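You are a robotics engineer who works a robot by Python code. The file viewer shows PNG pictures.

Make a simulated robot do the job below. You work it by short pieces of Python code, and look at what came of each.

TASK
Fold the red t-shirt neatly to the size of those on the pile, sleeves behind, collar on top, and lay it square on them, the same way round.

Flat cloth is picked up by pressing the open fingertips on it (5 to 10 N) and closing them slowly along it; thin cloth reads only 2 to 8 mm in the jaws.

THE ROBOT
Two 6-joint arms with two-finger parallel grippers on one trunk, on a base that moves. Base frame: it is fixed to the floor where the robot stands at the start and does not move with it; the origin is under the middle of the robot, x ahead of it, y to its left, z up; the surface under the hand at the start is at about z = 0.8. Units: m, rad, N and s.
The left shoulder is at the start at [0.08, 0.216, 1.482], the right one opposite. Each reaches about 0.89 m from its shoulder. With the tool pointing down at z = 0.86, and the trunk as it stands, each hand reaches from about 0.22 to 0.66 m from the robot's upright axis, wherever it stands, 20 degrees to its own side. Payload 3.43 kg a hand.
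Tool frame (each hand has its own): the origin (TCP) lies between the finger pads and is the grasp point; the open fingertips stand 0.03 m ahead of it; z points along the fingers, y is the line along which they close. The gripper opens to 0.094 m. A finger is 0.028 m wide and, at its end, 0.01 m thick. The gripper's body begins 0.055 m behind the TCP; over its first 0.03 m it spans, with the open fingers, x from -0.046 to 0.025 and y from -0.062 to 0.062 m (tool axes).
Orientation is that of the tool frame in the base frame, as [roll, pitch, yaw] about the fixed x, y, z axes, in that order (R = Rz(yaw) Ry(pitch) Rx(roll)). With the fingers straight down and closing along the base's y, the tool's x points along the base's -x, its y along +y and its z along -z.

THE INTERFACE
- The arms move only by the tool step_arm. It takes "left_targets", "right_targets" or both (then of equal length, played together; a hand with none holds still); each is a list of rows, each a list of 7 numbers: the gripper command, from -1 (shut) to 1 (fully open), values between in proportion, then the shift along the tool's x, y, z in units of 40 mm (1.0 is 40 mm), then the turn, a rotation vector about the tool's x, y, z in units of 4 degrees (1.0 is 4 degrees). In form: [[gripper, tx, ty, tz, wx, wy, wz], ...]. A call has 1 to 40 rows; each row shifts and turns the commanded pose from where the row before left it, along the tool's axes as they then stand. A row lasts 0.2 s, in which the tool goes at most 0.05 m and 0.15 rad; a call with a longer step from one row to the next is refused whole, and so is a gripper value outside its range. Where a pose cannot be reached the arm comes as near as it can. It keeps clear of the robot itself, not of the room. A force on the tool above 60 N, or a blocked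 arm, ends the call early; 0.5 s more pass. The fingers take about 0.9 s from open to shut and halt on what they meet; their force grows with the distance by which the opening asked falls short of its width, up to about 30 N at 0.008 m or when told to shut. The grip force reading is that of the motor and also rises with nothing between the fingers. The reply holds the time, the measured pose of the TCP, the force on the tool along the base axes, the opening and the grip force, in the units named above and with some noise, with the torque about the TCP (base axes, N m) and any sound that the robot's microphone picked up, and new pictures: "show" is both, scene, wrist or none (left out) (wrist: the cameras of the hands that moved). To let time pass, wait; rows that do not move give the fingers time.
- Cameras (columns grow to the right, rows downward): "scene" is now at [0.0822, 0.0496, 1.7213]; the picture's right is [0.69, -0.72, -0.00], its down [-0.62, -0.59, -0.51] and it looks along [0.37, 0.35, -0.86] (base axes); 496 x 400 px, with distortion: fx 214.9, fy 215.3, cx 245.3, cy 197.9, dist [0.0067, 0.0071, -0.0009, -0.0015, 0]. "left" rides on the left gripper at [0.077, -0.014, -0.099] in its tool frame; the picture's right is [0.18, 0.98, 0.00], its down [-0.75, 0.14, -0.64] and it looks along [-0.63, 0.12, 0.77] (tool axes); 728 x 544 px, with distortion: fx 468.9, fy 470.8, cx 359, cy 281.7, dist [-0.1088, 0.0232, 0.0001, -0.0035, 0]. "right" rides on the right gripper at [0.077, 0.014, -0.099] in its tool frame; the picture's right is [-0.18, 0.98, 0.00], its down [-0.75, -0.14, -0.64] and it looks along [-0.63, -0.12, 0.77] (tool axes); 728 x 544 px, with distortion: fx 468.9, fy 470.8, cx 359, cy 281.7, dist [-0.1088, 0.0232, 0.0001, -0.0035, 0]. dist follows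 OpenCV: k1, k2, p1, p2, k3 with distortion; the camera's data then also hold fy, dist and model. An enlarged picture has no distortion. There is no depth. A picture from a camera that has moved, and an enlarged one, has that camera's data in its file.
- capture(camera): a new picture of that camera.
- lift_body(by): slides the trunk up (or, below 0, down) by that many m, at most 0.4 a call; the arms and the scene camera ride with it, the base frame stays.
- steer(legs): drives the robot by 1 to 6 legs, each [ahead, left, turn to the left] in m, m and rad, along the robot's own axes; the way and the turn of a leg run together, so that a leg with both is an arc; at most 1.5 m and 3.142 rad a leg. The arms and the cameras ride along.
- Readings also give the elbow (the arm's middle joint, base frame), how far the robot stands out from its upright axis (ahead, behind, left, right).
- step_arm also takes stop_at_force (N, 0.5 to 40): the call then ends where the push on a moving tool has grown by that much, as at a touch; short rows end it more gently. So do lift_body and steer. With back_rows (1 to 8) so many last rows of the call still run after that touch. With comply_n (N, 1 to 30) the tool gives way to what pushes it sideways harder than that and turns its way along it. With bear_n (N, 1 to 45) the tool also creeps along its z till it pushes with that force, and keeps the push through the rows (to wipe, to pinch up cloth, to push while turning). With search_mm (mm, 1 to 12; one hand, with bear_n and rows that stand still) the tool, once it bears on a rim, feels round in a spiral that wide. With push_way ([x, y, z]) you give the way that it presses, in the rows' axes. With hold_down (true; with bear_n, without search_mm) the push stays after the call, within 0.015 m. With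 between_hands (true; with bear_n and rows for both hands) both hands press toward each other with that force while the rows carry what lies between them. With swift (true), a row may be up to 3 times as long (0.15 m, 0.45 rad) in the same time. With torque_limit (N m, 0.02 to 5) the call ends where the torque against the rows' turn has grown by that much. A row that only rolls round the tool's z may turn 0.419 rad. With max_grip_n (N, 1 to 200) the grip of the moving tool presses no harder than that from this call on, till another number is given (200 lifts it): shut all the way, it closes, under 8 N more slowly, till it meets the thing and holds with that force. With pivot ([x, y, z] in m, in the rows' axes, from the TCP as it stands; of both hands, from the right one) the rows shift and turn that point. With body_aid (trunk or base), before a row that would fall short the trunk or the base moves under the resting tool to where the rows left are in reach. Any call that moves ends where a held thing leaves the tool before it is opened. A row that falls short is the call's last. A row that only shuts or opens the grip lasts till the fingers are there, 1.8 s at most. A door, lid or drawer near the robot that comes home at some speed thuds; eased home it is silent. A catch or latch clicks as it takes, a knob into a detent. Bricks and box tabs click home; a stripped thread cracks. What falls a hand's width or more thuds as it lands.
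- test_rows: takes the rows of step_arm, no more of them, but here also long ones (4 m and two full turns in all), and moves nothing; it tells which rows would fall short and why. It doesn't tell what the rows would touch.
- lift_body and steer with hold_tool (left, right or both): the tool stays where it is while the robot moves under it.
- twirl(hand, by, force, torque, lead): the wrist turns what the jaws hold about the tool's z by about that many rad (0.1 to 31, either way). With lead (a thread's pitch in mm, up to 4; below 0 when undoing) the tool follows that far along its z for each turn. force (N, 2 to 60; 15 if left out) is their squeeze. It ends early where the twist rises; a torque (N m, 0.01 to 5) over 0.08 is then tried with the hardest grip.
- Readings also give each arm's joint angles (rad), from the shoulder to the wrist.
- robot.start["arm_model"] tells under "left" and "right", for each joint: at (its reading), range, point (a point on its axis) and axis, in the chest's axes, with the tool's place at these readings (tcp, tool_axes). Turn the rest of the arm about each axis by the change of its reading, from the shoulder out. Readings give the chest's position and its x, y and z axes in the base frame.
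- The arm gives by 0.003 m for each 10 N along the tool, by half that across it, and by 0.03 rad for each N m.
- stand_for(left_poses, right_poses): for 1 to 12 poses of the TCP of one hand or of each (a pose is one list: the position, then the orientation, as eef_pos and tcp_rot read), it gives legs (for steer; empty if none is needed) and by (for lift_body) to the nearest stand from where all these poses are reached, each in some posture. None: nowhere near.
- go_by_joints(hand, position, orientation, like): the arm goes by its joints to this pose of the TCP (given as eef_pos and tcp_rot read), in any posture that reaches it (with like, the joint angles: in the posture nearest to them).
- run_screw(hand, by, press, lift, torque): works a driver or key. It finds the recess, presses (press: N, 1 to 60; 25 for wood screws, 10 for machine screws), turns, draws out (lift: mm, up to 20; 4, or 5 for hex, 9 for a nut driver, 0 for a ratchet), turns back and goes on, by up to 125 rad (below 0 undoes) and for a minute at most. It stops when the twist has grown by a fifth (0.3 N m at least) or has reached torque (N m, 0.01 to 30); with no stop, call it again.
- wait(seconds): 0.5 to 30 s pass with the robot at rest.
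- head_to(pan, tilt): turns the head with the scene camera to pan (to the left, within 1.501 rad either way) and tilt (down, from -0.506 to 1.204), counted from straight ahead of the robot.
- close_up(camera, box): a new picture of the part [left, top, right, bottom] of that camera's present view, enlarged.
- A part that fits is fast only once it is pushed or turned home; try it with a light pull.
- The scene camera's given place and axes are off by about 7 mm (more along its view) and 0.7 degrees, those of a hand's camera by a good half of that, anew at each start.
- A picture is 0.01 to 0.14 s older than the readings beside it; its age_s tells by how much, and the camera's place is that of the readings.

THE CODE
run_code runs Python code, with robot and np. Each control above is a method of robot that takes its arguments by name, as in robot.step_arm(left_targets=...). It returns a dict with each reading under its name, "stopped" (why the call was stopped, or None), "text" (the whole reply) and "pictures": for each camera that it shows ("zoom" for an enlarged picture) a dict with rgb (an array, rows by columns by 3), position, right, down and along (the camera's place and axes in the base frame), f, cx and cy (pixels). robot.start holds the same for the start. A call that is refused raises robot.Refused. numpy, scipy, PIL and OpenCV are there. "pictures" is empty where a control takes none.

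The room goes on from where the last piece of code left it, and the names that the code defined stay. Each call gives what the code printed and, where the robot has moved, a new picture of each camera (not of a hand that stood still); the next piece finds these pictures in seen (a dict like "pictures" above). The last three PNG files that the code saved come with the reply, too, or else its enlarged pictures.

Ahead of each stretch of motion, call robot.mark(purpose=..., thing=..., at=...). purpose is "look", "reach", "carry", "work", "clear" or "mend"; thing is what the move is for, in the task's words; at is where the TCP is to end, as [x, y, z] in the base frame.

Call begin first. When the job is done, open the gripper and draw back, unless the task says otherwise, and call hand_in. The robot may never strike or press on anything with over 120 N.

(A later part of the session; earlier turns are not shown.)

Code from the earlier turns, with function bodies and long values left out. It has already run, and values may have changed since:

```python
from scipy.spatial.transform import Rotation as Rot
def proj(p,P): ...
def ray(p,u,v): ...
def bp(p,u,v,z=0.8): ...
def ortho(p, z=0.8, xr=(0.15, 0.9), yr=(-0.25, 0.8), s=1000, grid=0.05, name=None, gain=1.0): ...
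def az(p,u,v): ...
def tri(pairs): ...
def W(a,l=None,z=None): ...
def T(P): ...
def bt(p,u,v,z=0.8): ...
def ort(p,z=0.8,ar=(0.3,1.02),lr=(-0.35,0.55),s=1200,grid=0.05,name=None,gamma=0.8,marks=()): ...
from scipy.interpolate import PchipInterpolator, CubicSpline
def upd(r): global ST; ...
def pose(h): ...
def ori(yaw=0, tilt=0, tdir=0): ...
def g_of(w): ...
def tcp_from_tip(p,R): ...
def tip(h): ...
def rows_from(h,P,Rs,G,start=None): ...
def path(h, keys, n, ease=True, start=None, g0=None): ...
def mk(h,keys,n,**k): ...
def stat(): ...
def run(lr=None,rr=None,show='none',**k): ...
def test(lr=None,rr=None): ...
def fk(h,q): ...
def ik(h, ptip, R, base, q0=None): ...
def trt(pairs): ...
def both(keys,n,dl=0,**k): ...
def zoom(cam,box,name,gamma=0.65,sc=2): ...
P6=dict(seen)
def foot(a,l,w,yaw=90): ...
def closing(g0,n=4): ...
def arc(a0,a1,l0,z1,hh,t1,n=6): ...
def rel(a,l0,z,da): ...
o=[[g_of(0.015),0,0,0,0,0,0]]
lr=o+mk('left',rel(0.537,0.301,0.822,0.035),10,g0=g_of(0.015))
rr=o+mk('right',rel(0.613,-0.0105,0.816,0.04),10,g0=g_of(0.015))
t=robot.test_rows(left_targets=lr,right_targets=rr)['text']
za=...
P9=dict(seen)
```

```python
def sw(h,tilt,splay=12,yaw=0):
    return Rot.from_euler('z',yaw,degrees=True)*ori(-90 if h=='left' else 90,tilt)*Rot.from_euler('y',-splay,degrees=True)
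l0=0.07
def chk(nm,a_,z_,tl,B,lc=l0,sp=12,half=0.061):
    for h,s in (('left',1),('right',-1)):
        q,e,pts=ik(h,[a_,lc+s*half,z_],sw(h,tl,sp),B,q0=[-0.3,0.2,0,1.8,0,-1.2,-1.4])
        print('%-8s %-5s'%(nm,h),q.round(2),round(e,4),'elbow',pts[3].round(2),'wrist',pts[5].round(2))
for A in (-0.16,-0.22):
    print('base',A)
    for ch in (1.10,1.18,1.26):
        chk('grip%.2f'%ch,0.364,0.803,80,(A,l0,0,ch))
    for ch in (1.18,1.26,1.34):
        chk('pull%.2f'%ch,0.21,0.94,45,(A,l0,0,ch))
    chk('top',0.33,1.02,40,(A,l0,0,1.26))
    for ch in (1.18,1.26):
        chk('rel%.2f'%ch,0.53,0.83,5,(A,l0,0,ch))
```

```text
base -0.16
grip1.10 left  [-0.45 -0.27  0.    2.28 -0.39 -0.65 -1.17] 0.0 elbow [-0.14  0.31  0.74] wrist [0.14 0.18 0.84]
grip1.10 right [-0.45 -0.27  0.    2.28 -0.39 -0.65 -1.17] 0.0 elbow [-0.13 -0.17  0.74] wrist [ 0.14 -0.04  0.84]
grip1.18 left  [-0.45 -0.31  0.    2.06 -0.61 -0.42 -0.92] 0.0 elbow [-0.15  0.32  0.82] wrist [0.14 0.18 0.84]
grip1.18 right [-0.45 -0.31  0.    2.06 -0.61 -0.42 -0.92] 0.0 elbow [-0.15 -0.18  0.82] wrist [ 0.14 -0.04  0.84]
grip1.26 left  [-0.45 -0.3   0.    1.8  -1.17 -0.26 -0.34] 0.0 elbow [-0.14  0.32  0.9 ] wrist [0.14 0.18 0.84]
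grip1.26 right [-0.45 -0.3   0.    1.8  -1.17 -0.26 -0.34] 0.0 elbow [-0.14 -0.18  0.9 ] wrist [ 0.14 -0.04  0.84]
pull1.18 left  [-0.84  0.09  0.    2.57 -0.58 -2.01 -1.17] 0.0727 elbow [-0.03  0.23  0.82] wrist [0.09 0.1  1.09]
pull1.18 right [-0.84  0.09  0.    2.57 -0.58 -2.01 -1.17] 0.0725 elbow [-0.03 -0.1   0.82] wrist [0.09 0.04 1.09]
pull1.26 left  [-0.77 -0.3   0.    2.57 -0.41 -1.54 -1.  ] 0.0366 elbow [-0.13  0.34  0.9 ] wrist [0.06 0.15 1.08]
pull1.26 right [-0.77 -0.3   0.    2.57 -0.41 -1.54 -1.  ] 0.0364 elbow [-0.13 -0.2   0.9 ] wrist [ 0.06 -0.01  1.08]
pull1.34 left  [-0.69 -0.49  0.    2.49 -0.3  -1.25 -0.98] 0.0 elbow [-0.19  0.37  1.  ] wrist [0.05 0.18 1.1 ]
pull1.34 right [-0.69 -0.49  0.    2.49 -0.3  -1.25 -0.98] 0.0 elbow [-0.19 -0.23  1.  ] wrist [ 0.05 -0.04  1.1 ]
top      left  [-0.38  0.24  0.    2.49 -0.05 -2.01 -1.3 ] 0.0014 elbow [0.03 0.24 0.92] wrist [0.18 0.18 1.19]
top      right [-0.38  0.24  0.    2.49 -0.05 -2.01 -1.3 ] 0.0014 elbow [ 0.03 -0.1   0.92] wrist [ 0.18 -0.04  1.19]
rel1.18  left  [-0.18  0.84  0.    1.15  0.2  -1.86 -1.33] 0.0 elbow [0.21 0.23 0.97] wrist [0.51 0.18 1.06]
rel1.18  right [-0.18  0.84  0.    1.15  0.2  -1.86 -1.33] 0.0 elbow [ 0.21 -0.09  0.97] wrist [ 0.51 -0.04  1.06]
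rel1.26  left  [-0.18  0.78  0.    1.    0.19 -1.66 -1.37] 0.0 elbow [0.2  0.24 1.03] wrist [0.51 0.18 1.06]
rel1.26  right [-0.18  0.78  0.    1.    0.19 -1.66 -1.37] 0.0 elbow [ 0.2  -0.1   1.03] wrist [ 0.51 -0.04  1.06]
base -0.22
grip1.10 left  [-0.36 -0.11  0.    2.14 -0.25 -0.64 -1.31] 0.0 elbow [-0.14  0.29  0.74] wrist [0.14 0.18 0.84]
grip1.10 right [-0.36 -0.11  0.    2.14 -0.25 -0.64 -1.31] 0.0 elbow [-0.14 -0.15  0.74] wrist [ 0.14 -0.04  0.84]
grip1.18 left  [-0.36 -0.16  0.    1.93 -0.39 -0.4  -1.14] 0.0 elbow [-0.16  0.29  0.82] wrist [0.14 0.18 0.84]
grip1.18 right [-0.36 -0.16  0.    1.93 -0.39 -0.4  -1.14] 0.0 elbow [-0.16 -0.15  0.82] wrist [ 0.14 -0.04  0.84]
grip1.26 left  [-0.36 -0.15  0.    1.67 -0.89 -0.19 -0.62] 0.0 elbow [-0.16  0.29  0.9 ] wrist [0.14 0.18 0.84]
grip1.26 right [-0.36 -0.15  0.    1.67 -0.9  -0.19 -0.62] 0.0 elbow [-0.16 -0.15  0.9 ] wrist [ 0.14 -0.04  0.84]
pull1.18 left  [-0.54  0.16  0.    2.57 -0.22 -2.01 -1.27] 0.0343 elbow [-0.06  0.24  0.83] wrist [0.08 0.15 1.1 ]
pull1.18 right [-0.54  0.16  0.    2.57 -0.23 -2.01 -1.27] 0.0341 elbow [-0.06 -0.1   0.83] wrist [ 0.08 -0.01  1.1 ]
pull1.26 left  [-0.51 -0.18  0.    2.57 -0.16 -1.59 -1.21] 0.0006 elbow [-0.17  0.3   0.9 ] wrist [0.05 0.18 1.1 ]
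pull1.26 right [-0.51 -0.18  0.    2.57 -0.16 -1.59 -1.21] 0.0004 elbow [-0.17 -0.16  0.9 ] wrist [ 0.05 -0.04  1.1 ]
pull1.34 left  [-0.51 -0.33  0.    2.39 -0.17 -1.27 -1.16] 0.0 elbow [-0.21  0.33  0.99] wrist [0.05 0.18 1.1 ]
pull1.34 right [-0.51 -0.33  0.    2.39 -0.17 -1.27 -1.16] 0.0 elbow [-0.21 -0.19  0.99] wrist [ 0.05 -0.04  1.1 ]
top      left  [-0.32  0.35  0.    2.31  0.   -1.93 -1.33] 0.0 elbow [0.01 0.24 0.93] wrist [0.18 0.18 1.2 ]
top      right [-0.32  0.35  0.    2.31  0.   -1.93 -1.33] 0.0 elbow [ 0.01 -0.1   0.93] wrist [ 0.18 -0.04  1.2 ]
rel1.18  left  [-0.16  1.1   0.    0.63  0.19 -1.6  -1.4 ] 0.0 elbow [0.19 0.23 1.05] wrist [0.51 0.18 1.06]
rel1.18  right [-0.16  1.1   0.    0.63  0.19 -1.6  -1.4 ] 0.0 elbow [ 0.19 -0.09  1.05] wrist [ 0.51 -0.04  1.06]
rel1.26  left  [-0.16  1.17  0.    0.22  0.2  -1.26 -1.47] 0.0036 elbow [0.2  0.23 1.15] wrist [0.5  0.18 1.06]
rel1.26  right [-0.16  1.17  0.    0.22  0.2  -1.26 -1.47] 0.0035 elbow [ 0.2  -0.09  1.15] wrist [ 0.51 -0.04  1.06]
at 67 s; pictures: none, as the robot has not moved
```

```python
for uv in [(700,20),(660,200),(627,335)]: print('edge',bt(P6['right'],*uv).round(4))
for k,(uv,z) in {'c2':((270,81),0.805),'c2b':((357,374),0.805),'c1':((680,70),0.806),'c1b':((616,340),0.806),'hem':((430,68),0.802)}.items(): print('R',k,bt(P9['right'],*uv,z).round(4))
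lr=mk('left',[(0.6,[0.545,0.328,0.86],ori(90,8),1),(1,[0.558,0.335,0.818],ori(90),1)],8)
rr=mk('right',[(0.6,[0.56,0.035,0.855],ori(90,8),1),(1,[0.558,0.046,0.815],ori(90),1)],8)
t=robot.test_rows(left_targets=lr,right_targets=rr)['text']; print(t)
B=(0.112,0.114,0,1.342)
for th,ac,lc in [(0,.558,.19),(45,.595,.14),(70,.607,.10),(90,.595,.07),(90,.567,.07)]:
    d=np.array([np.sin(np.radians(th)),np.cos(np.radians(th)),0]); c=np.array([ac,lc,0.806])
    o={}
    for h,s in (('left',0.145),('right',-0.144)):
        q,e,pts=ik(h,c+s*d,ori(90-th),B); o[h]=pts; print(th,h,q.round(2),round(e,4))
    A_,B_=o['left'][3],o['left'][5]; P_=o['right'][5]; u=np.clip((P_-A_)@(B_-A_)/((B_-A_)@(B_-A_)),0,1); print('  gap',np.linalg.norm(A_+u*(B_-A_)-P_).round(3))
if t.startswith('every row'):
    robot.mark(purpose='reach',thing='red t-shirt, both ends of the strip',at=list(W(0.558,0.335,0.838)))
    run(lr,rr); run([[1,0,0,0,0,0,0]]*7,[[1,0,0,0,0,0,0]]*7,bear_n=6); stat()
```

```text
edge [ 0.3611 -0.0399  0.8   ]
edge [0.3618 0.0348 0.8   ]
edge [0.3613 0.1227 0.8   ]
R c2 [ 0.648  -0.0271  0.805 ]
R c2b [0.6465 0.2013 0.805 ]
R c1 [ 0.4701 -0.0249  0.806 ]
R c1b [0.4714 0.12   0.806 ]
R hem [ 0.5667 -0.0271  0.802 ]
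every row is in reach
0 left [ 0.02  0.04  0.    1.83  0.   -1.87  1.56] 0.0
0 right [-0.38  0.12  0.    1.74  0.   -1.86 -1.19] 0.0
  gap 0.289
45 left [-0.17  0.46  0.    1.25  0.   -1.71  0.96] 0.0
45 right [-0.43 -0.05  0.    1.93  0.   -1.88 -0.35] 0.0
  gap 0.236
70 left [-0.32  0.71  0.    0.82  0.   -1.53  0.66] 0.0
70 right [-0.5  -0.09  0.    1.97  0.   -1.89  0.15] 0.0
  gap 0.182
90 left [-0.44  0.88  0.    0.5   0.   -1.37  0.44] 0.0
90 right [-0.58 -0.11  0.    1.99  0.   -1.89  0.59] 0.0
  gap 0.147
90 left [-0.46  0.72  0.    0.8   0.   -1.52  0.46] 0.0
90 right [-0.64 -0.17  0.    2.05  0.   -1.88  0.64] 0.0
  gap 0.136
left tip [0.5577 0.3352 0.8103] z [ 0. -0. -1.] y [-1.  0. -0.] F [ 1.4 -0.7  1.3] w 0.094 gf 0.0 q [0.016, 0.045, 0.0, 1.841, 0.0, -1.887, 1.555] elb [0.24 0.33 0.98]
right tip [0.5579 0.0463 0.8048] z [-0.    0.01 -1.  ] y [-1.  0.  0.] F [-1.5  0.5  6. ] w 0.094 gf 0.1 q [-0.38, 0.122, 0.0, 1.73, 0.005, -1.852, -1.189] elb [ 0.27 -0.07  0.99]
base [0.112 0.114] -0.1 chest z 1.3423 stopped None t 71.1
at 71 s; pictures: scene, right, left
```

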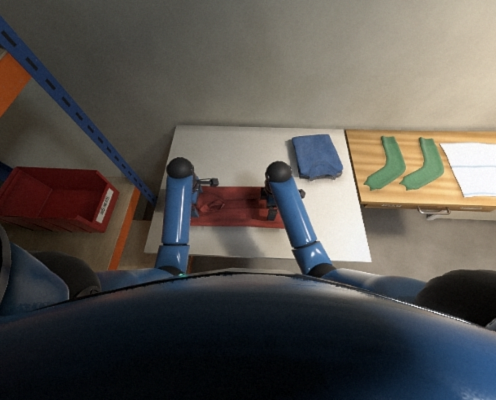

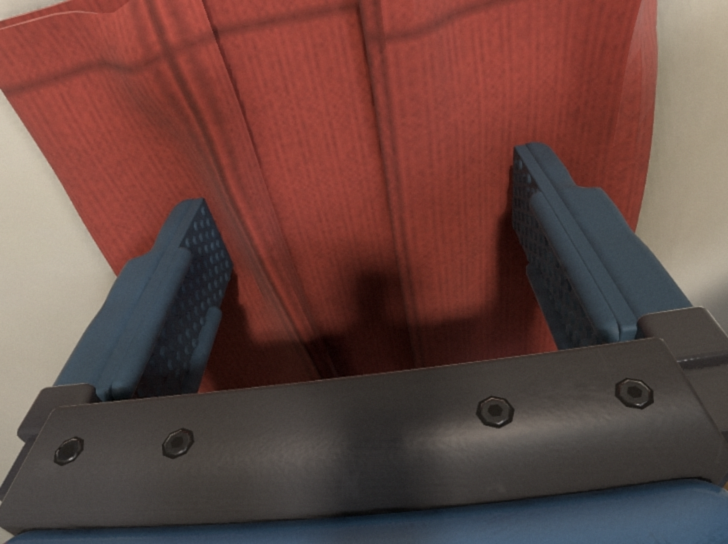

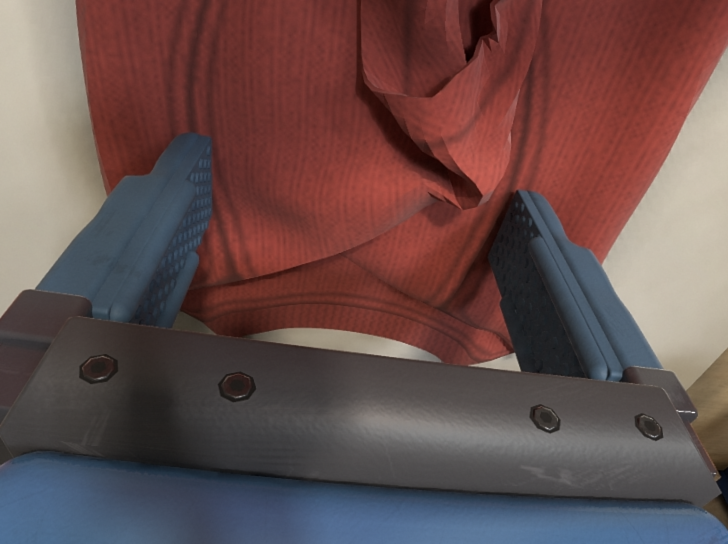

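```python
P10=dict(seen)
print('sleeve tip',trt([(P10['left'],367,84),(P9['left'],291,84)]),'fold',trt([(P10['left'],470,208),(P9['left'],347,162)]))
robot.mark(purpose='work',thing='red t-shirt, turn the strip on the table',at=list(W(0.60,0.315,0.836)))
run([[1,0,0,0,0,0,0]]*4,[[1,0,0,0,0,0,0]]*4,bear_n=6); stat()
CA=PchipInterpolator([0,15,45,70,90],[.558,.57,.595,.607,.595]); CL=PchipInterpolator([0,15,45,70,90],[.1905,.176,.14,.10,.07])
def turn_rows(th0,th1,n):
    t=np.arange(1,n+1)/n; e=min(0.3,2.5/n); v=1/(1-e)
    t=np.where(t<e,v*t*t/(2*e),np.where(t>1-e,1-v*(1-t)**2/(2*e),v*(t-e/2)))
    out=[]
    for h,s in (('left',0.1447),('right',-0.1442)):
        def ps(th):
            d=np.array([np.sin(np.radians(th)),np.cos(np.radians(th)),0]); return np.array([CA(th),CL(th),0.83])+s*d, ori(90-th)
        L_=[ps(th0+(th1-th0)*x) for x in t]
        out.append(rows_from(h,[x[0] for x in L_],[x[1] for x in L_],[1]*n,start=ps(th0)))
    return out
lr,rr=turn_rows(0,15,7)
run(lr,rr,bear_n=6); stat()
za=zoom('scene',[140,130,320,260],'g1.png')
```

```text
sleeve tip (array([0.5643, 0.2945, 0.8178]), [array([-0.1,  1.7]), array([ 0.2, -1. ])]) fold (array([0.5287, 0.3208, 0.8233]), [array([ 0.4, -1.5]), array([-0.3,  0.9])])
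left tip [0.5577 0.3353 0.807 ] z [ 0. -0. -1.] y [-1.  0. -0.] F [ 1.5 -0.7  2.4] w 0.094 gf 0.1 q [0.016, 0.044, 0.0, 1.833, 0.0, -1.874, 1.555] elb [0.24 0.33 0.98]
right tip [0.5579 0.0463 0.8049] z [-0.    0.01 -1.  ] y [-1.  0.  0.] F [-0.5  0.1  5.5] w 0.094 gf 0.1 q [-0.38, 0.122, 0.0, 1.73, 0.005, -1.852, -1.189] elb [ 0.27 -0.07  0.99]
base [0.112 0.114] -0.1 chest z 1.3422 stopped None t 72.1
left tip [0.6071 0.316  0.8055] z [ 0.  0. -1.] y [-0.97  0.26 -0.  ] F [-1.5 -1.1  5.6] w 0.0938 gf 0.1 q [-0.033, 0.178, 0.0, 1.66, -0.003, -1.836, 1.342] elb [0.29 0.33 0.99]
right tip [0.5332 0.0375 0.8045] z [ 0.  0. -1.] y [-0.97  0.26  0.  ] F [2.8 1.5 7.2] w 0.094 gf 0.0 q [-0.384, 0.052, 0.0, 1.813, 0.002, -1.866, -0.925] elb [ 0.24 -0.08  0.98]
base [0.112 0.114] -0.1 chest z 1.3422 stopped None t 74.2
at 74 s; pictures: scene, right, left, g1.png
```

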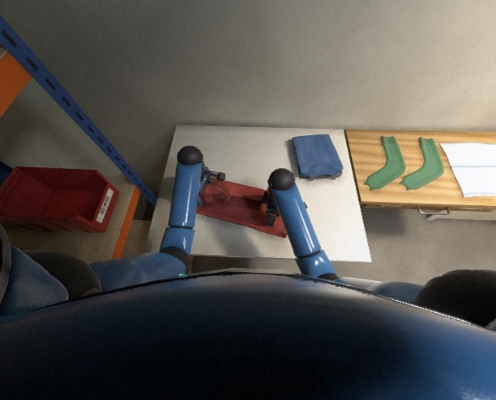

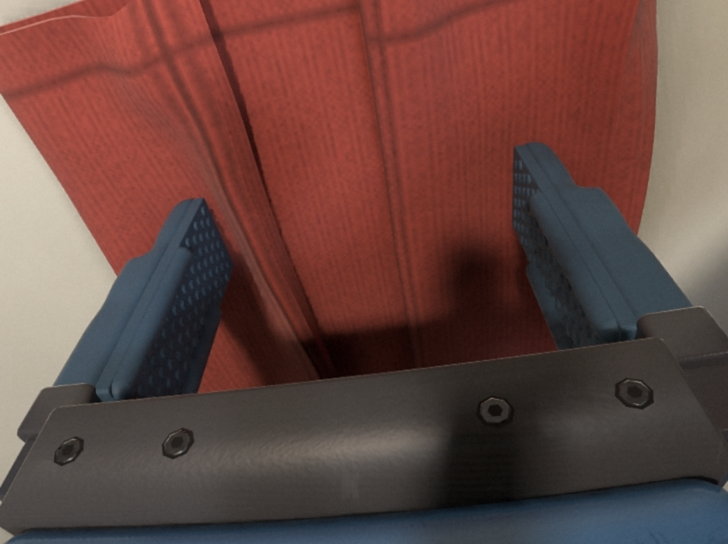

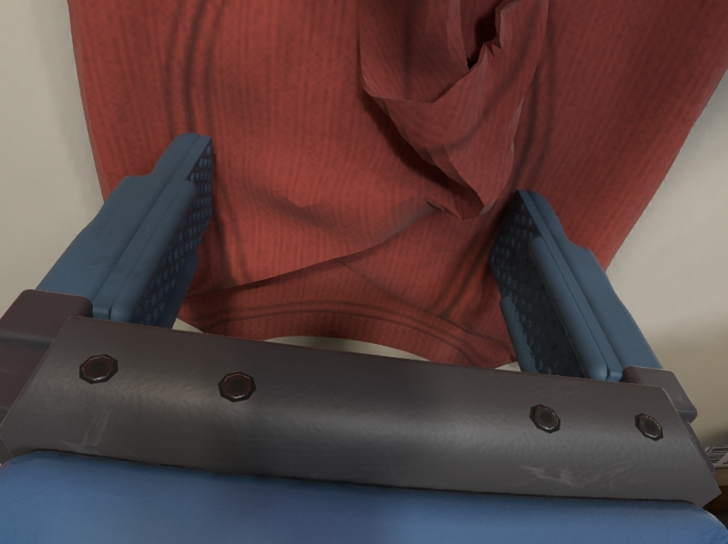

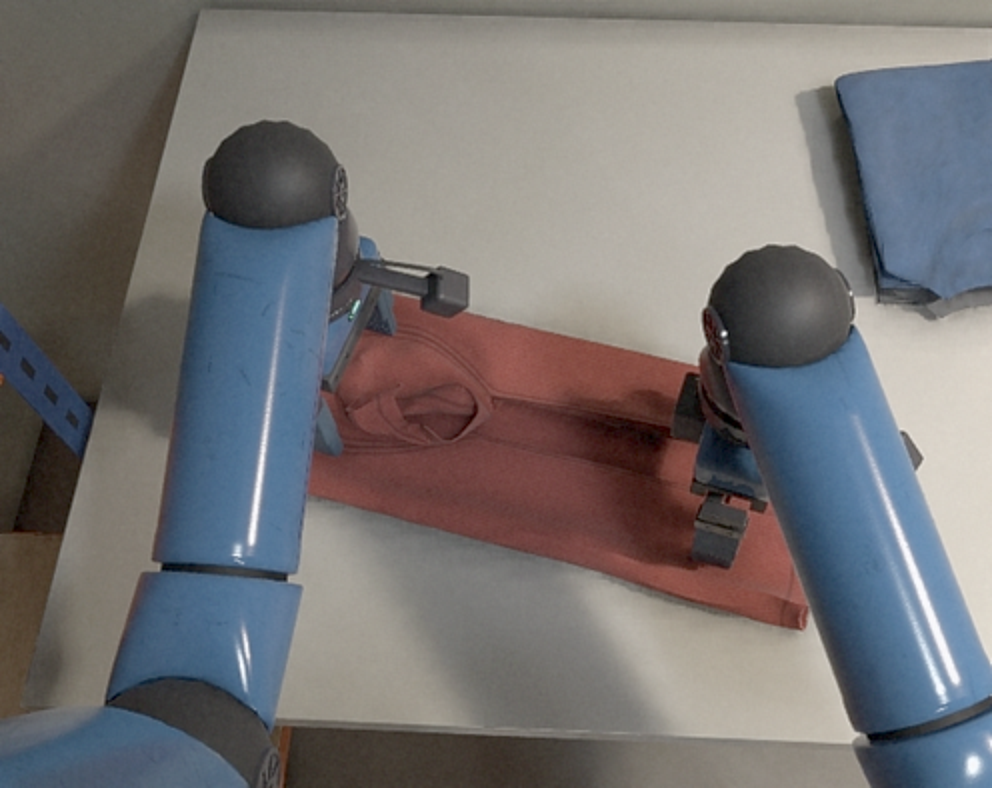

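```python
lr,rr=turn_rows(15,90,26)
t=robot.test_rows(left_targets=lr,right_targets=rr)['text']; print(t)
if t.startswith('every row'):
    robot.mark(purpose='work',thing='red t-shirt, turn the strip on the table',at=list(W(0.74,0.07,0.836)))
    run(lr,rr,bear_n=6); stat()
    za=zoom('scene',[190,130,340,275],'g1.png'); ort(za,name='o1.png',ar=(0.3,0.88),lr=(-0.15,0.3),s=1600)
```

```text
every row is in reach
left tip [0.7401 0.0702 0.8056] z [ 0. -0. -1.] y [-0.01  1.   -0.  ] F [0.8 0.8 4.5] w 0.0938 gf 0.2 q [-0.44, 0.89, 0.0, 0.469, 0.0, -1.36, 0.449] elb [0.47 0.2  1.14]
right tip [0.4509 0.0701 0.8045] z [-0. -0. -1.] y [-0.  1. -0.] F [ 1.7 -1.1  8.6] w 0.094 gf 0.0 q [-0.583, -0.105, 0.0, 1.984, 0.0, -1.883, 0.578] elb [ 0.19 -0.1   0.98]
base [0.112 0.114] -0.1 chest z 1.3422 stopped None t 79.7
at 80 s; pictures: scene, right, left, g1.png, o1.png
```

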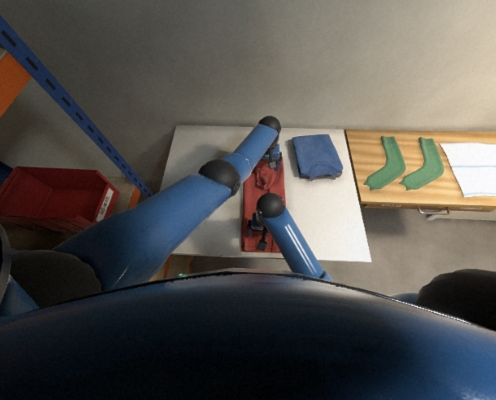

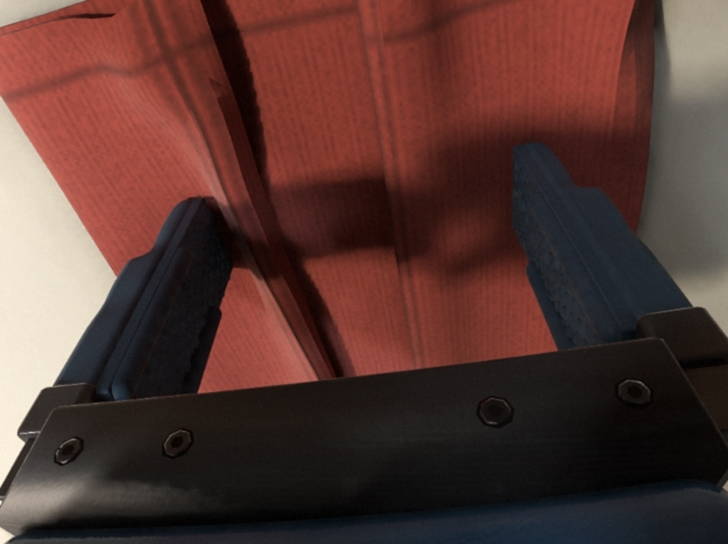

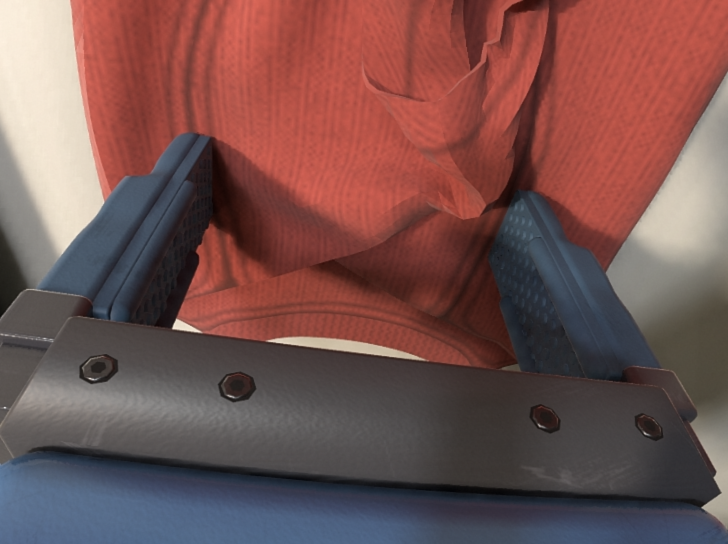

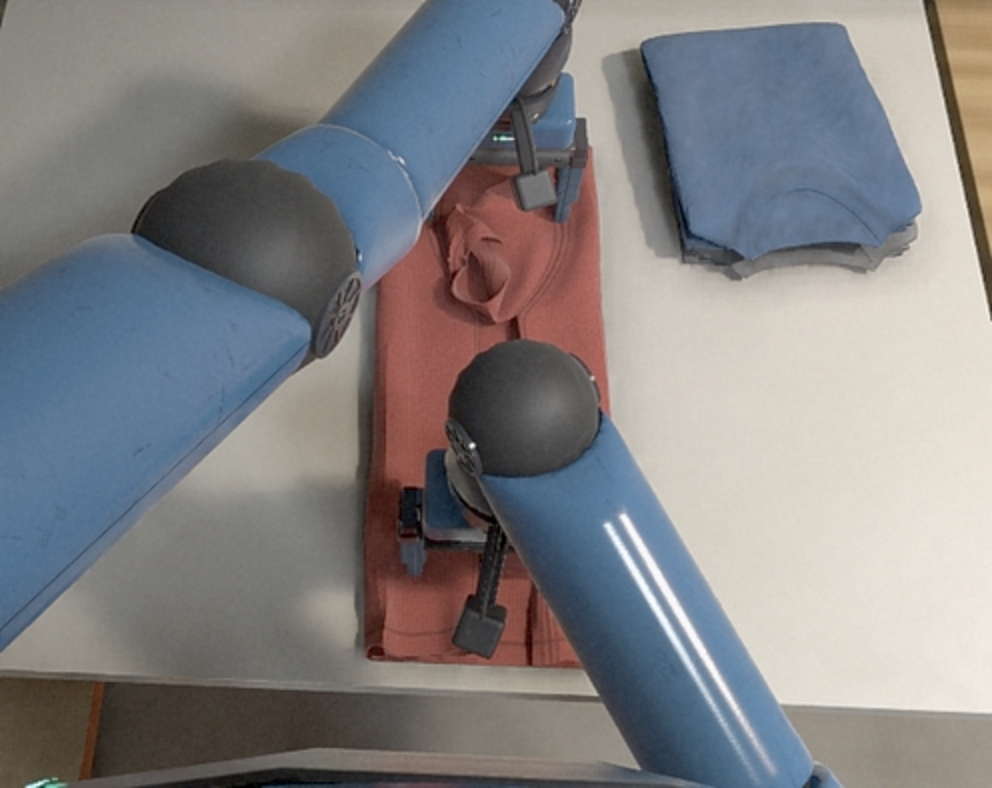

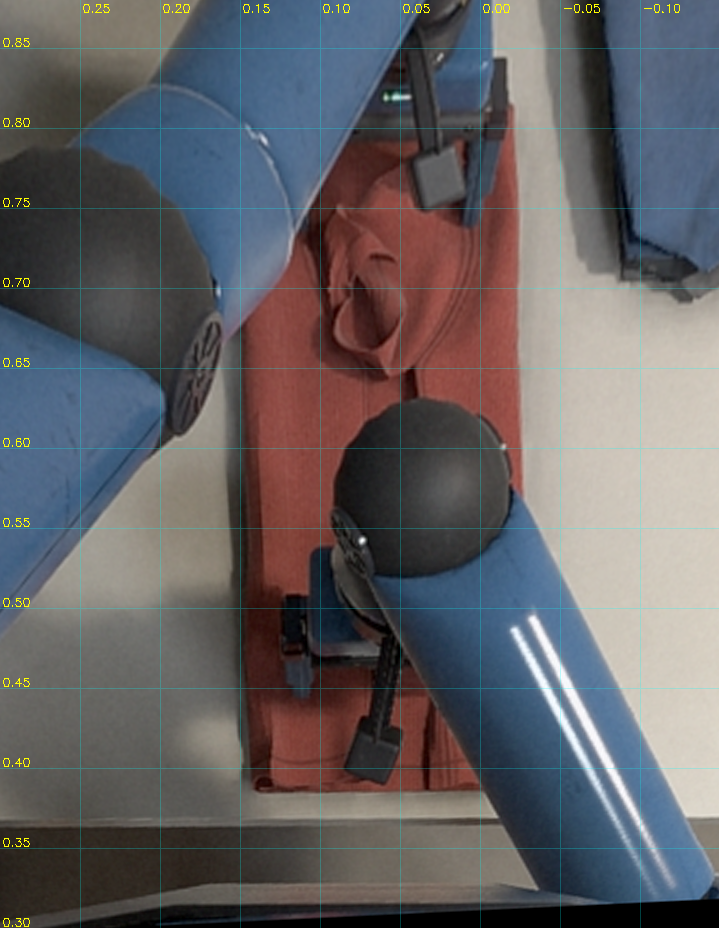

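```python
robot.mark(purpose='work',thing='red t-shirt, slide the hem over the table edge',at=list(W(0.412,0.07,0.835)))
def slide(h,da,dl,n,g=1):
    p,R=pose(h); t=(1-np.cos(np.pi*np.arange(1,n+1)/n))/2; R=ori(np.degrees(np.arctan2(*(-R.apply([1,0,0]))[[1,0]])))
    return rows_from(h,[p+np.array([da,dl,0])*x for x in t],[R]*n,[g]*n,start=(p,R))
run(slide('left',-0.038,0,6),slide('right',-0.038,0,6),bear_n=6); stat()
g3=g_of(0.032)
lr=mk('left',[(0.2,[0.702,0.07,0.84],ori(-5),1),(0.65,[0.665,0.04,0.85],ori(-65),g3),(1,[0.648,0.026,0.835],ori(-90),g3)],18)
t=robot.test_rows(left_targets=lr)['text']; print(t)
if t.startswith('every row'):
    robot.mark(purpose='reach',thing='red t-shirt, turned-back cuff',at=list(W(0.648,0.026,0.865)))
    run(lr); stat()
    za=zoom('scene',[190,130,340,275],'g1.png')
```

```text
left tip [0.703  0.0691 0.8054] z [-0. -0. -1.] y [ 0.  1. -0.] F [ 3.1 -1.9  6.7] w 0.094 gf 0.1 q [-0.468, 0.686, 0.0, 0.859, 0.002, -1.545, 0.468] elb [0.42 0.21 1.09]
right tip [0.4139 0.0709 0.8047] z [ 0. -0. -1.] y [-0.  1. -0.] F [ 3.5 -0.9  4.6] w 0.094 gf 0.1 q [-0.656, -0.188, 0.0, 2.065, 0.0, -1.876, 0.653] elb [ 0.16 -0.12  0.98]
base [0.112 0.114] -0.1 chest z 1.3422 stopped None t 81.4
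every row is in reach
Traceback (most recent call last):
  File "code39", line 11, in <module>
    run(lr); stat()
    ~~~^^^^
  File "code9", line 50, in run
    r=robot.step_arm(**a,show=show,**k); upd(r)
Refused: row 6 steps farther than a row can; nothing moved
at 81 s; pictures: scene, right, left
```

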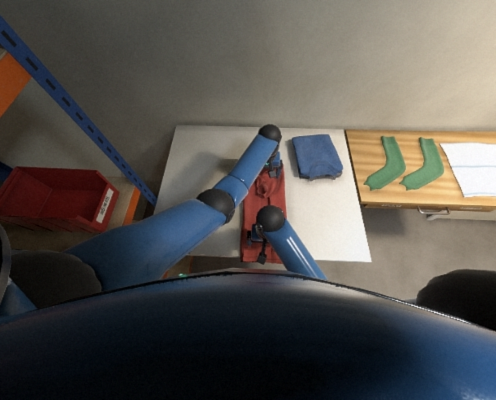

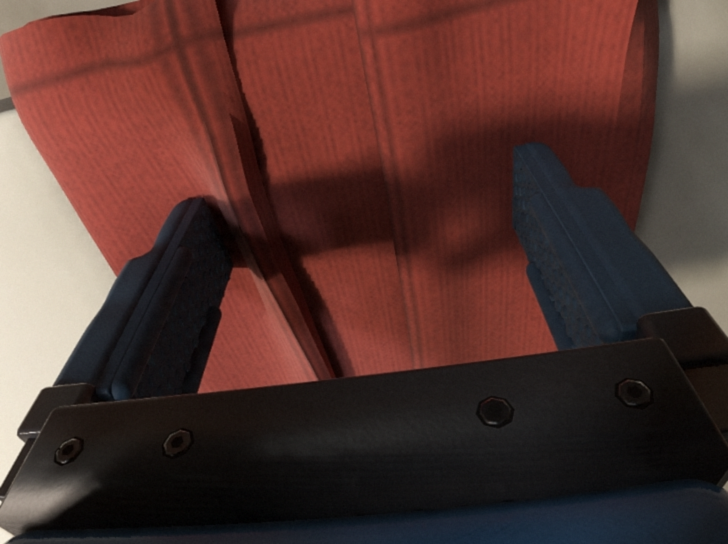

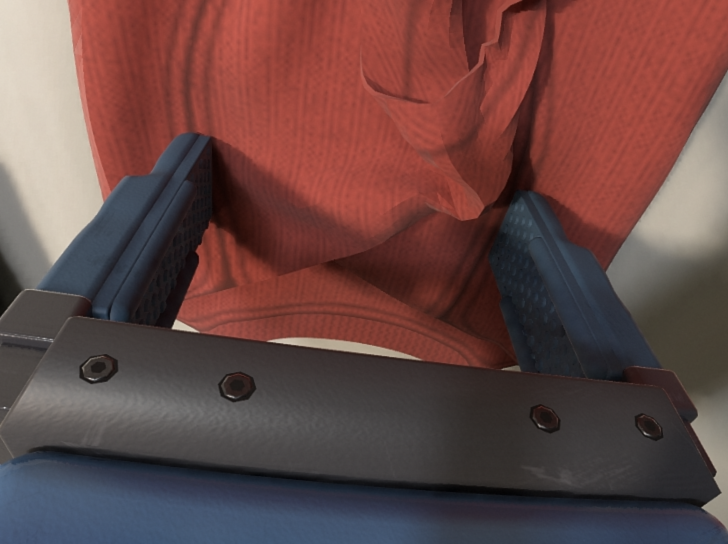

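```python
def ok(lr=None,rr=None):
    a={}
    if lr is not None: a['left_targets']=lr
    if rr is not None: a['right_targets']=rr
    good=True
    for k,v in a.items():
        v=np.array(v); s=np.linalg.norm(v[:,1:4],axis=1).max()*0.04; w=np.linalg.norm(v[:,4:],axis=1).max()*np.radians(4)
        if s>0.049 or w>0.148: print(k,'too long',s,w); good=False
    t=robot.test_rows(**a)['text']; print(t)
    return good and t.startswith('every row')
lr=mk('left',[(0.2,[0.703,0.069,0.84],ori(-5),1),(0.65,[0.667,0.04,0.85],ori(-56),g3),(1,[0.648,0.026,0.835],ori(-90),g3)],18)
if ok(lr):
    robot.mark(purpose='reach',thing='red t-shirt, turned-back cuff',at=list(W(0.648,0.026,0.865)))
    run(lr); stat()
    za=zoom('scene',[190,130,340,275],'g1.png')
```

```text
every row is in reach
left tip [0.6467 0.0278 0.8317] z [ 0.  0. -1.] y [1. 0. 0.] F [ 0.7 -2.1  0.6] w 0.0308 gf 0.0 q [-0.586, 0.572, 0.0, 1.145, -0.005, -1.716, -0.979] elb [0.38 0.2  1.06]
right tip [0.414  0.0708 0.8046] z [ 0. -0. -1.] y [-0.  1. -0.] F [ 3.1 -0.8  5. ] w 0.094 gf 0.0 q [-0.656, -0.188, 0.0, 2.065, 0.0, -1.876, 0.653] elb [ 0.16 -0.12  0.98]
base [0.112 0.114] -0.1 chest z 1.3422 stopped None t 85.3
at 85 s; pictures: scene, left, g1.png
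```

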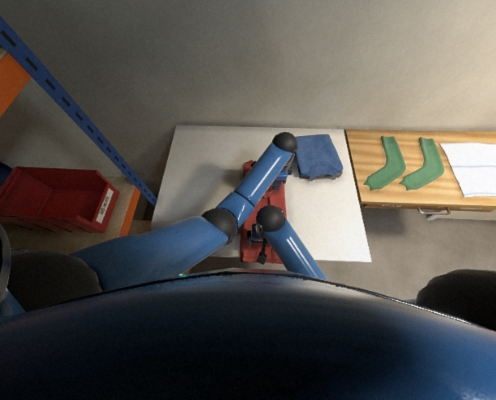

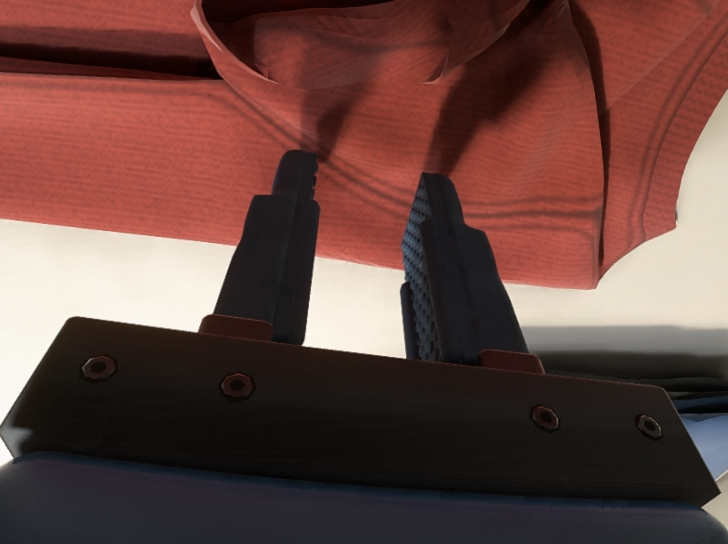

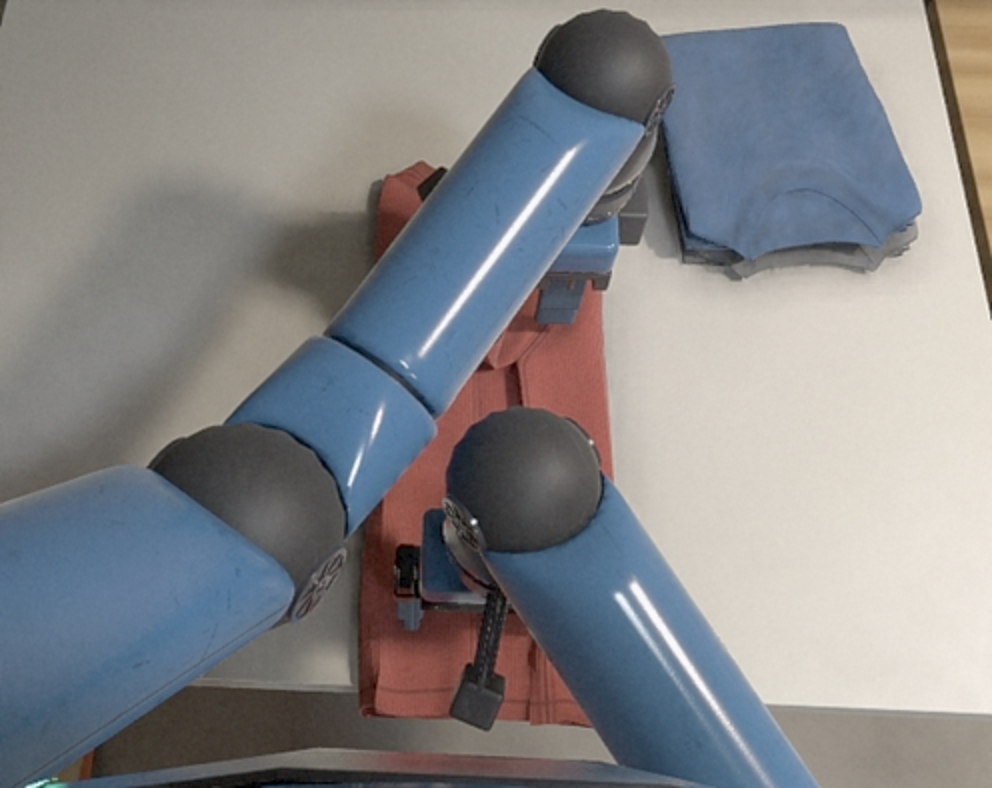

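```python
P11=dict(seen)
print(bt(P11['left'],436,82,0.818),bt(P11['left'],275,82,0.818),bt(P11['left'],195,12,0.82))
g4=g_of(0.022)
lr=mk('left',[(0.2,[0.647,0.036,0.8145],ori(-90),g4),(0.5,[0.649,0.08,0.8145],ori(-90),g4),(0.8,[0.652,0.125,0.8145],ori(-90),g4),(1,[0.652,0.155,0.84],ori(-90),g4)],18)
if ok(lr):
    robot.mark(purpose='work',thing='red t-shirt, smooth the sleeve flat',at=list(W(0.652,0.155,0.87)))
    run(lr); stat()
    za=zoom('scene',[190,130,340,275],'g1.png')
```

```text
[0.66406473 0.06758487 0.818     ] [0.61658464 0.0585193  0.818     ] [0.59337949 0.07467629 0.82      ]
every row is in reach
left tip [0.652  0.1538 0.8399] z [-0.    0.01 -1.  ] y [ 1. -0. -0.] F [ 0.  -1.8  1.2] w 0.0208 gf 0.1 q [-0.365, 0.412, 0.0, 1.431, -0.003, -1.848, -1.208] elb [0.36 0.27 1.02]
right tip [0.414  0.0708 0.8046] z [ 0. -0. -1.] y [-0.  1. -0.] F [ 3.3 -0.5  5.1] w 0.094 gf 0.1 q [-0.656, -0.188, 0.0, 2.065, 0.0, -1.876, 0.653] elb [ 0.16 -0.12  0.98]
base [0.112 0.114] -0.1 chest z 1.3422 stopped None t 89.9
at 90 s; pictures: scene, left, g1.png
```

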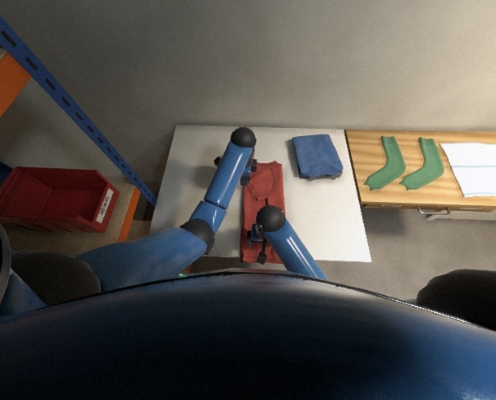

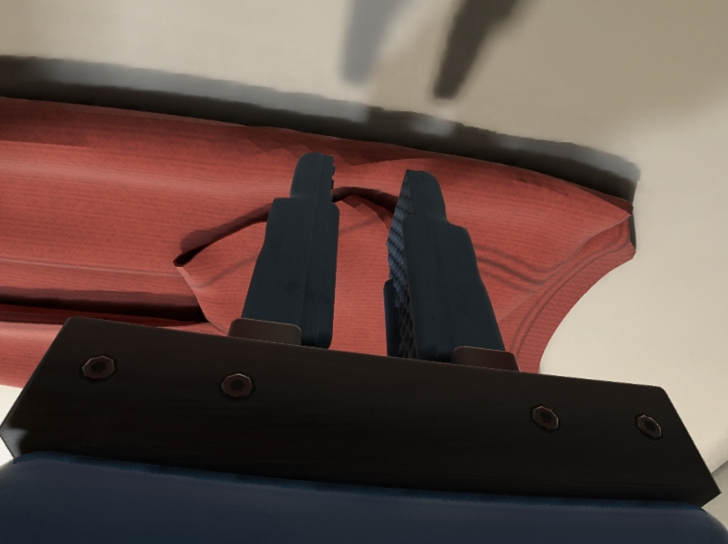

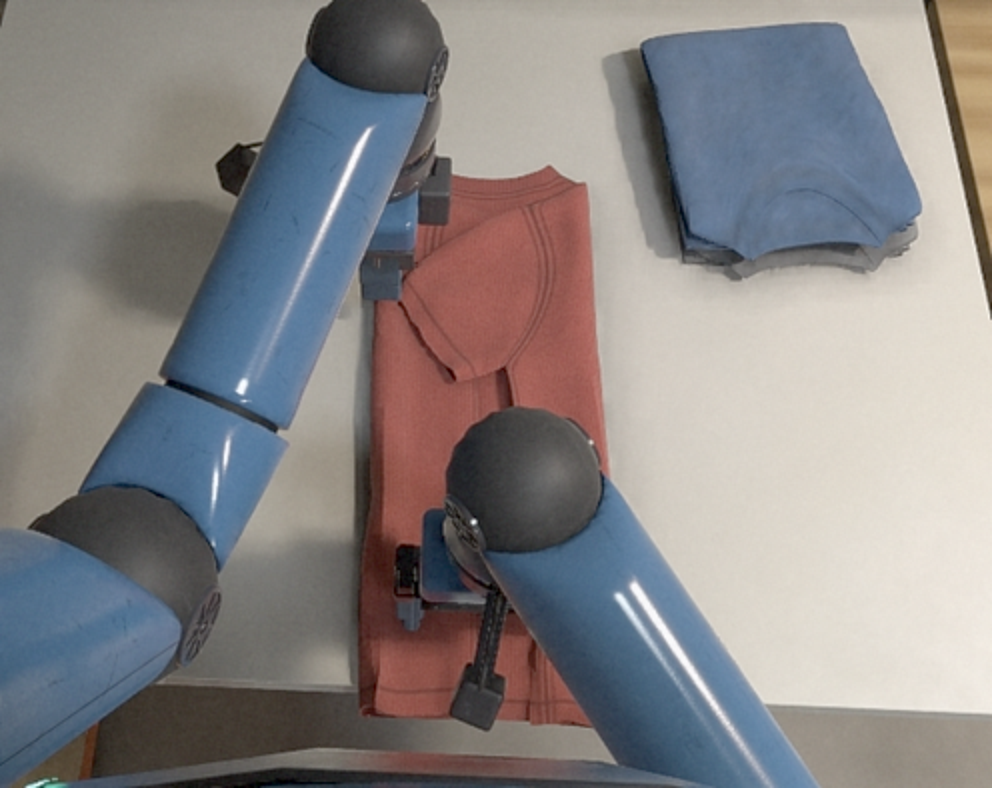

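```python
seq=[('G',0.358,0.803,82),('P1',0.30,0.87,70),('P2',0.24,0.98,55),('P3',0.31,0.995,45),('P4',0.43,0.925,25),('P5',0.53,0.825,8)]
for A,ch in ((-0.19,1.26),(-0.19,1.30),(-0.17,1.34),(-0.22,1.24)):
    print('base',A,ch); q0=[-0.4,-0.2,0,1.7,-1.2,-0.3,-0.3]
    for nm,a_,z_,tl in seq:
        q,e,pts=ik('left',[a_,0.072+0.061,z_],sw('left',tl,8),(A,0.072,0,ch),q0=q0); q0=q
        print('  ',nm,q.round(2),round(e,4),'elbow',pts[3].round(2),'wrist rel',(pts[5]-[A,0.072,ch]).round(2))
```

```text
base -0.19 1.26
   G [-0.47 -0.23  0.    1.72 -1.39 -0.34 -0.12] 0.0 elbow [-0.15  0.31  0.9 ] wrist rel [ 0.32  0.09 -0.42]
   P1 [-0.57 -0.35  0.    2.17 -0.62 -0.72 -0.88] 0.0 elbow [-0.19  0.34  0.91] wrist rel [ 0.27  0.09 -0.31]
   P2 [-0.68 -0.18  0.    2.57 -0.45 -1.5  -1.13] 0.0174 elbow [-0.13  0.31  0.9 ] wrist rel [ 0.25  0.08 -0.16]
   P3 [-0.44  0.14  0.    2.46 -0.18 -1.82 -1.3 ] 0.0 elbow [-0.03  0.25  0.91] wrist rel [ 0.34  0.09 -0.1 ]
   P4 [-0.27  0.47  0.    1.83  0.02 -1.84 -1.32] 0.0 elbow [0.08 0.24 0.95] wrist rel [ 0.52  0.09 -0.12]
   P5 [-0.2   0.87  0.    0.82  0.11 -1.53 -1.38] 0.0 elbow [0.18 0.23 1.05] wrist rel [ 0.69  0.09 -0.2 ]
base -0.19 1.3
   G [-0.47 -0.2   0.    1.56 -1.75 -0.34  0.26] 0.0 elbow [-0.14  0.3   0.94] wrist rel [ 0.32  0.09 -0.46]
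   P1 [-0.57 -0.36  0.    2.05 -0.71 -0.62 -0.76] 0.0 elbow [-0.19  0.34  0.95] wrist rel [ 0.27  0.09 -0.35]
   P2 [-0.65 -0.29  0.    2.54 -0.4  -1.36 -1.1 ] 0.0 elbow [-0.17  0.33  0.94] wrist rel [ 0.24  0.09 -0.19]
   P3 [-0.44  0.04  0.    2.41 -0.18 -1.66 -1.27] 0.0 elbow [-0.06  0.27  0.94] wrist rel [ 0.34  0.09 -0.14]
   P4 [-0.27  0.41  0.    1.78  0.02 -1.73 -1.32] 0.0 elbow [0.06 0.24 0.98] wrist rel [ 0.52  0.09 -0.16]
   P5 [-0.2   0.88  0.    0.67  0.11 -1.39 -1.39] 0.0 elbow [0.19 0.23 1.1 ] wrist rel [ 0.69  0.09 -0.24]
base -0.17 1.34
   G [-0.51 -0.2   0.    1.43 -2.04 -0.41  0.58] 0.0 elbow [-0.12  0.31  0.98] wrist rel [ 0.3   0.09 -0.5 ]
   P1 [-0.62 -0.4   0.    1.95 -0.92 -0.57 -0.51] 0.0 elbow [-0.18  0.35  0.99] wrist rel [ 0.25  0.09 -0.39]
   P2 [-0.72 -0.41  0.    2.48 -0.47 -1.22 -0.97] 0.0 elbow [-0.17  0.36  0.99] wrist rel [ 0.22  0.09 -0.23]
   P3 [-0.48 -0.09  0.    2.39 -0.2  -1.52 -1.22] 0.0 elbow [-0.09  0.29  0.98] wrist rel [ 0.32  0.09 -0.18]
   P4 [-0.28  0.31  0.    1.79  0.02 -1.65 -1.32] 0.0 elbow [0.05 0.25 1.01] wrist rel [ 0.5   0.09 -0.2 ]
   P5 [-0.2   0.8   0.    0.7   0.11 -1.34 -1.39] 0.0 elbow [0.19 0.23 1.12] wrist rel [ 0.67  0.09 -0.28]
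base -0.22 1.24
   G [-0.43 -0.16  0.    1.72 -1.15 -0.31 -0.38] 0.0 elbow [-0.16  0.3   0.88] wrist rel [ 0.35  0.09 -0.4 ]
   P1 [-0.5  -0.27  0.    2.17 -0.49 -0.76 -1.03] 0.0 elbow [-0.19  0.32  0.88] wrist rel [ 0.3   0.09 -0.29]
   P2 [-0.58 -0.06  0.    2.57 -0.35 -1.59 -1.23] 0.0084 elbow [-0.13  0.28  0.88] wrist rel [ 0.27  0.09 -0.13]
   P3 [-0.4   0.25  0.    2.39 -0.15 -1.85 -1.33] 0.0 elbow [-0.02  0.24  0.9 ] wrist rel [ 0.37  0.09 -0.08]
   P4 [-0.25  0.56  0.    1.73  0.03 -1.84 -1.33] 0.0 elbow [0.08 0.23 0.95] wrist rel [ 0.55  0.09 -0.1 ]
   P5 [-0.19  1.04  0.    0.54  0.11 -1.42 -1.4 ] 0.0 elbow [0.19 0.23 1.09] wrist rel [ 0.72  0.09 -0.18]
at 90 s; pictures: none, as the robot has not moved
```

```python
g5=g_of(0.05)
lr=mk('left',[(0.3,[0.65,0.172,0.875],sw('left',16,4),g5),(1,[0.612,0.175,0.90],sw('left',70,8),g5)],20)
rr=mk('right',[(0.2,[0.42,0.07,0.84],ori(8,6),1),(0.6,[0.52,0.055,0.885],ori(50,38),g5),(1,[0.612,0.053,0.90],sw('right',70,8),g5)],20)
if ok(lr,rr):
    robot.mark(purpose='reach',thing='red t-shirt, hem at the table edge',at=list(W(0.28,0.133,0.87)))
    run(lr,rr); stat()
    Z12=zoom('scene',[190,130,340,275],'g1.png')
```

```text
every row is in reach
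left tip [0.6117 0.175  0.8997] z [ 0.93 -0.13 -0.34] y [0.35 0.01 0.94] F [ 1.  -2.  -2.2] w 0.0498 gf 0.0 q [-0.546, -0.33, 0.0, 1.995, -0.719, -0.595, -0.742] elb [0.12 0.37 0.99]
right tip [0.6102 0.0518 0.8969] z [ 0.93  0.14 -0.34] y [-0.35  0.   -0.94] F [-2.6 -1.7  1.2] w 0.05 gf 0.1 q [-0.539, -0.335, 0.0, 1.991, -0.707, -0.583, -0.757] elb [ 0.12 -0.14  0.99]
base [0.112 0.114] -0.1 chest z 1.3422 stopped None t 94.2
at 94 s; pictures: scene, right, left, g1.png
```

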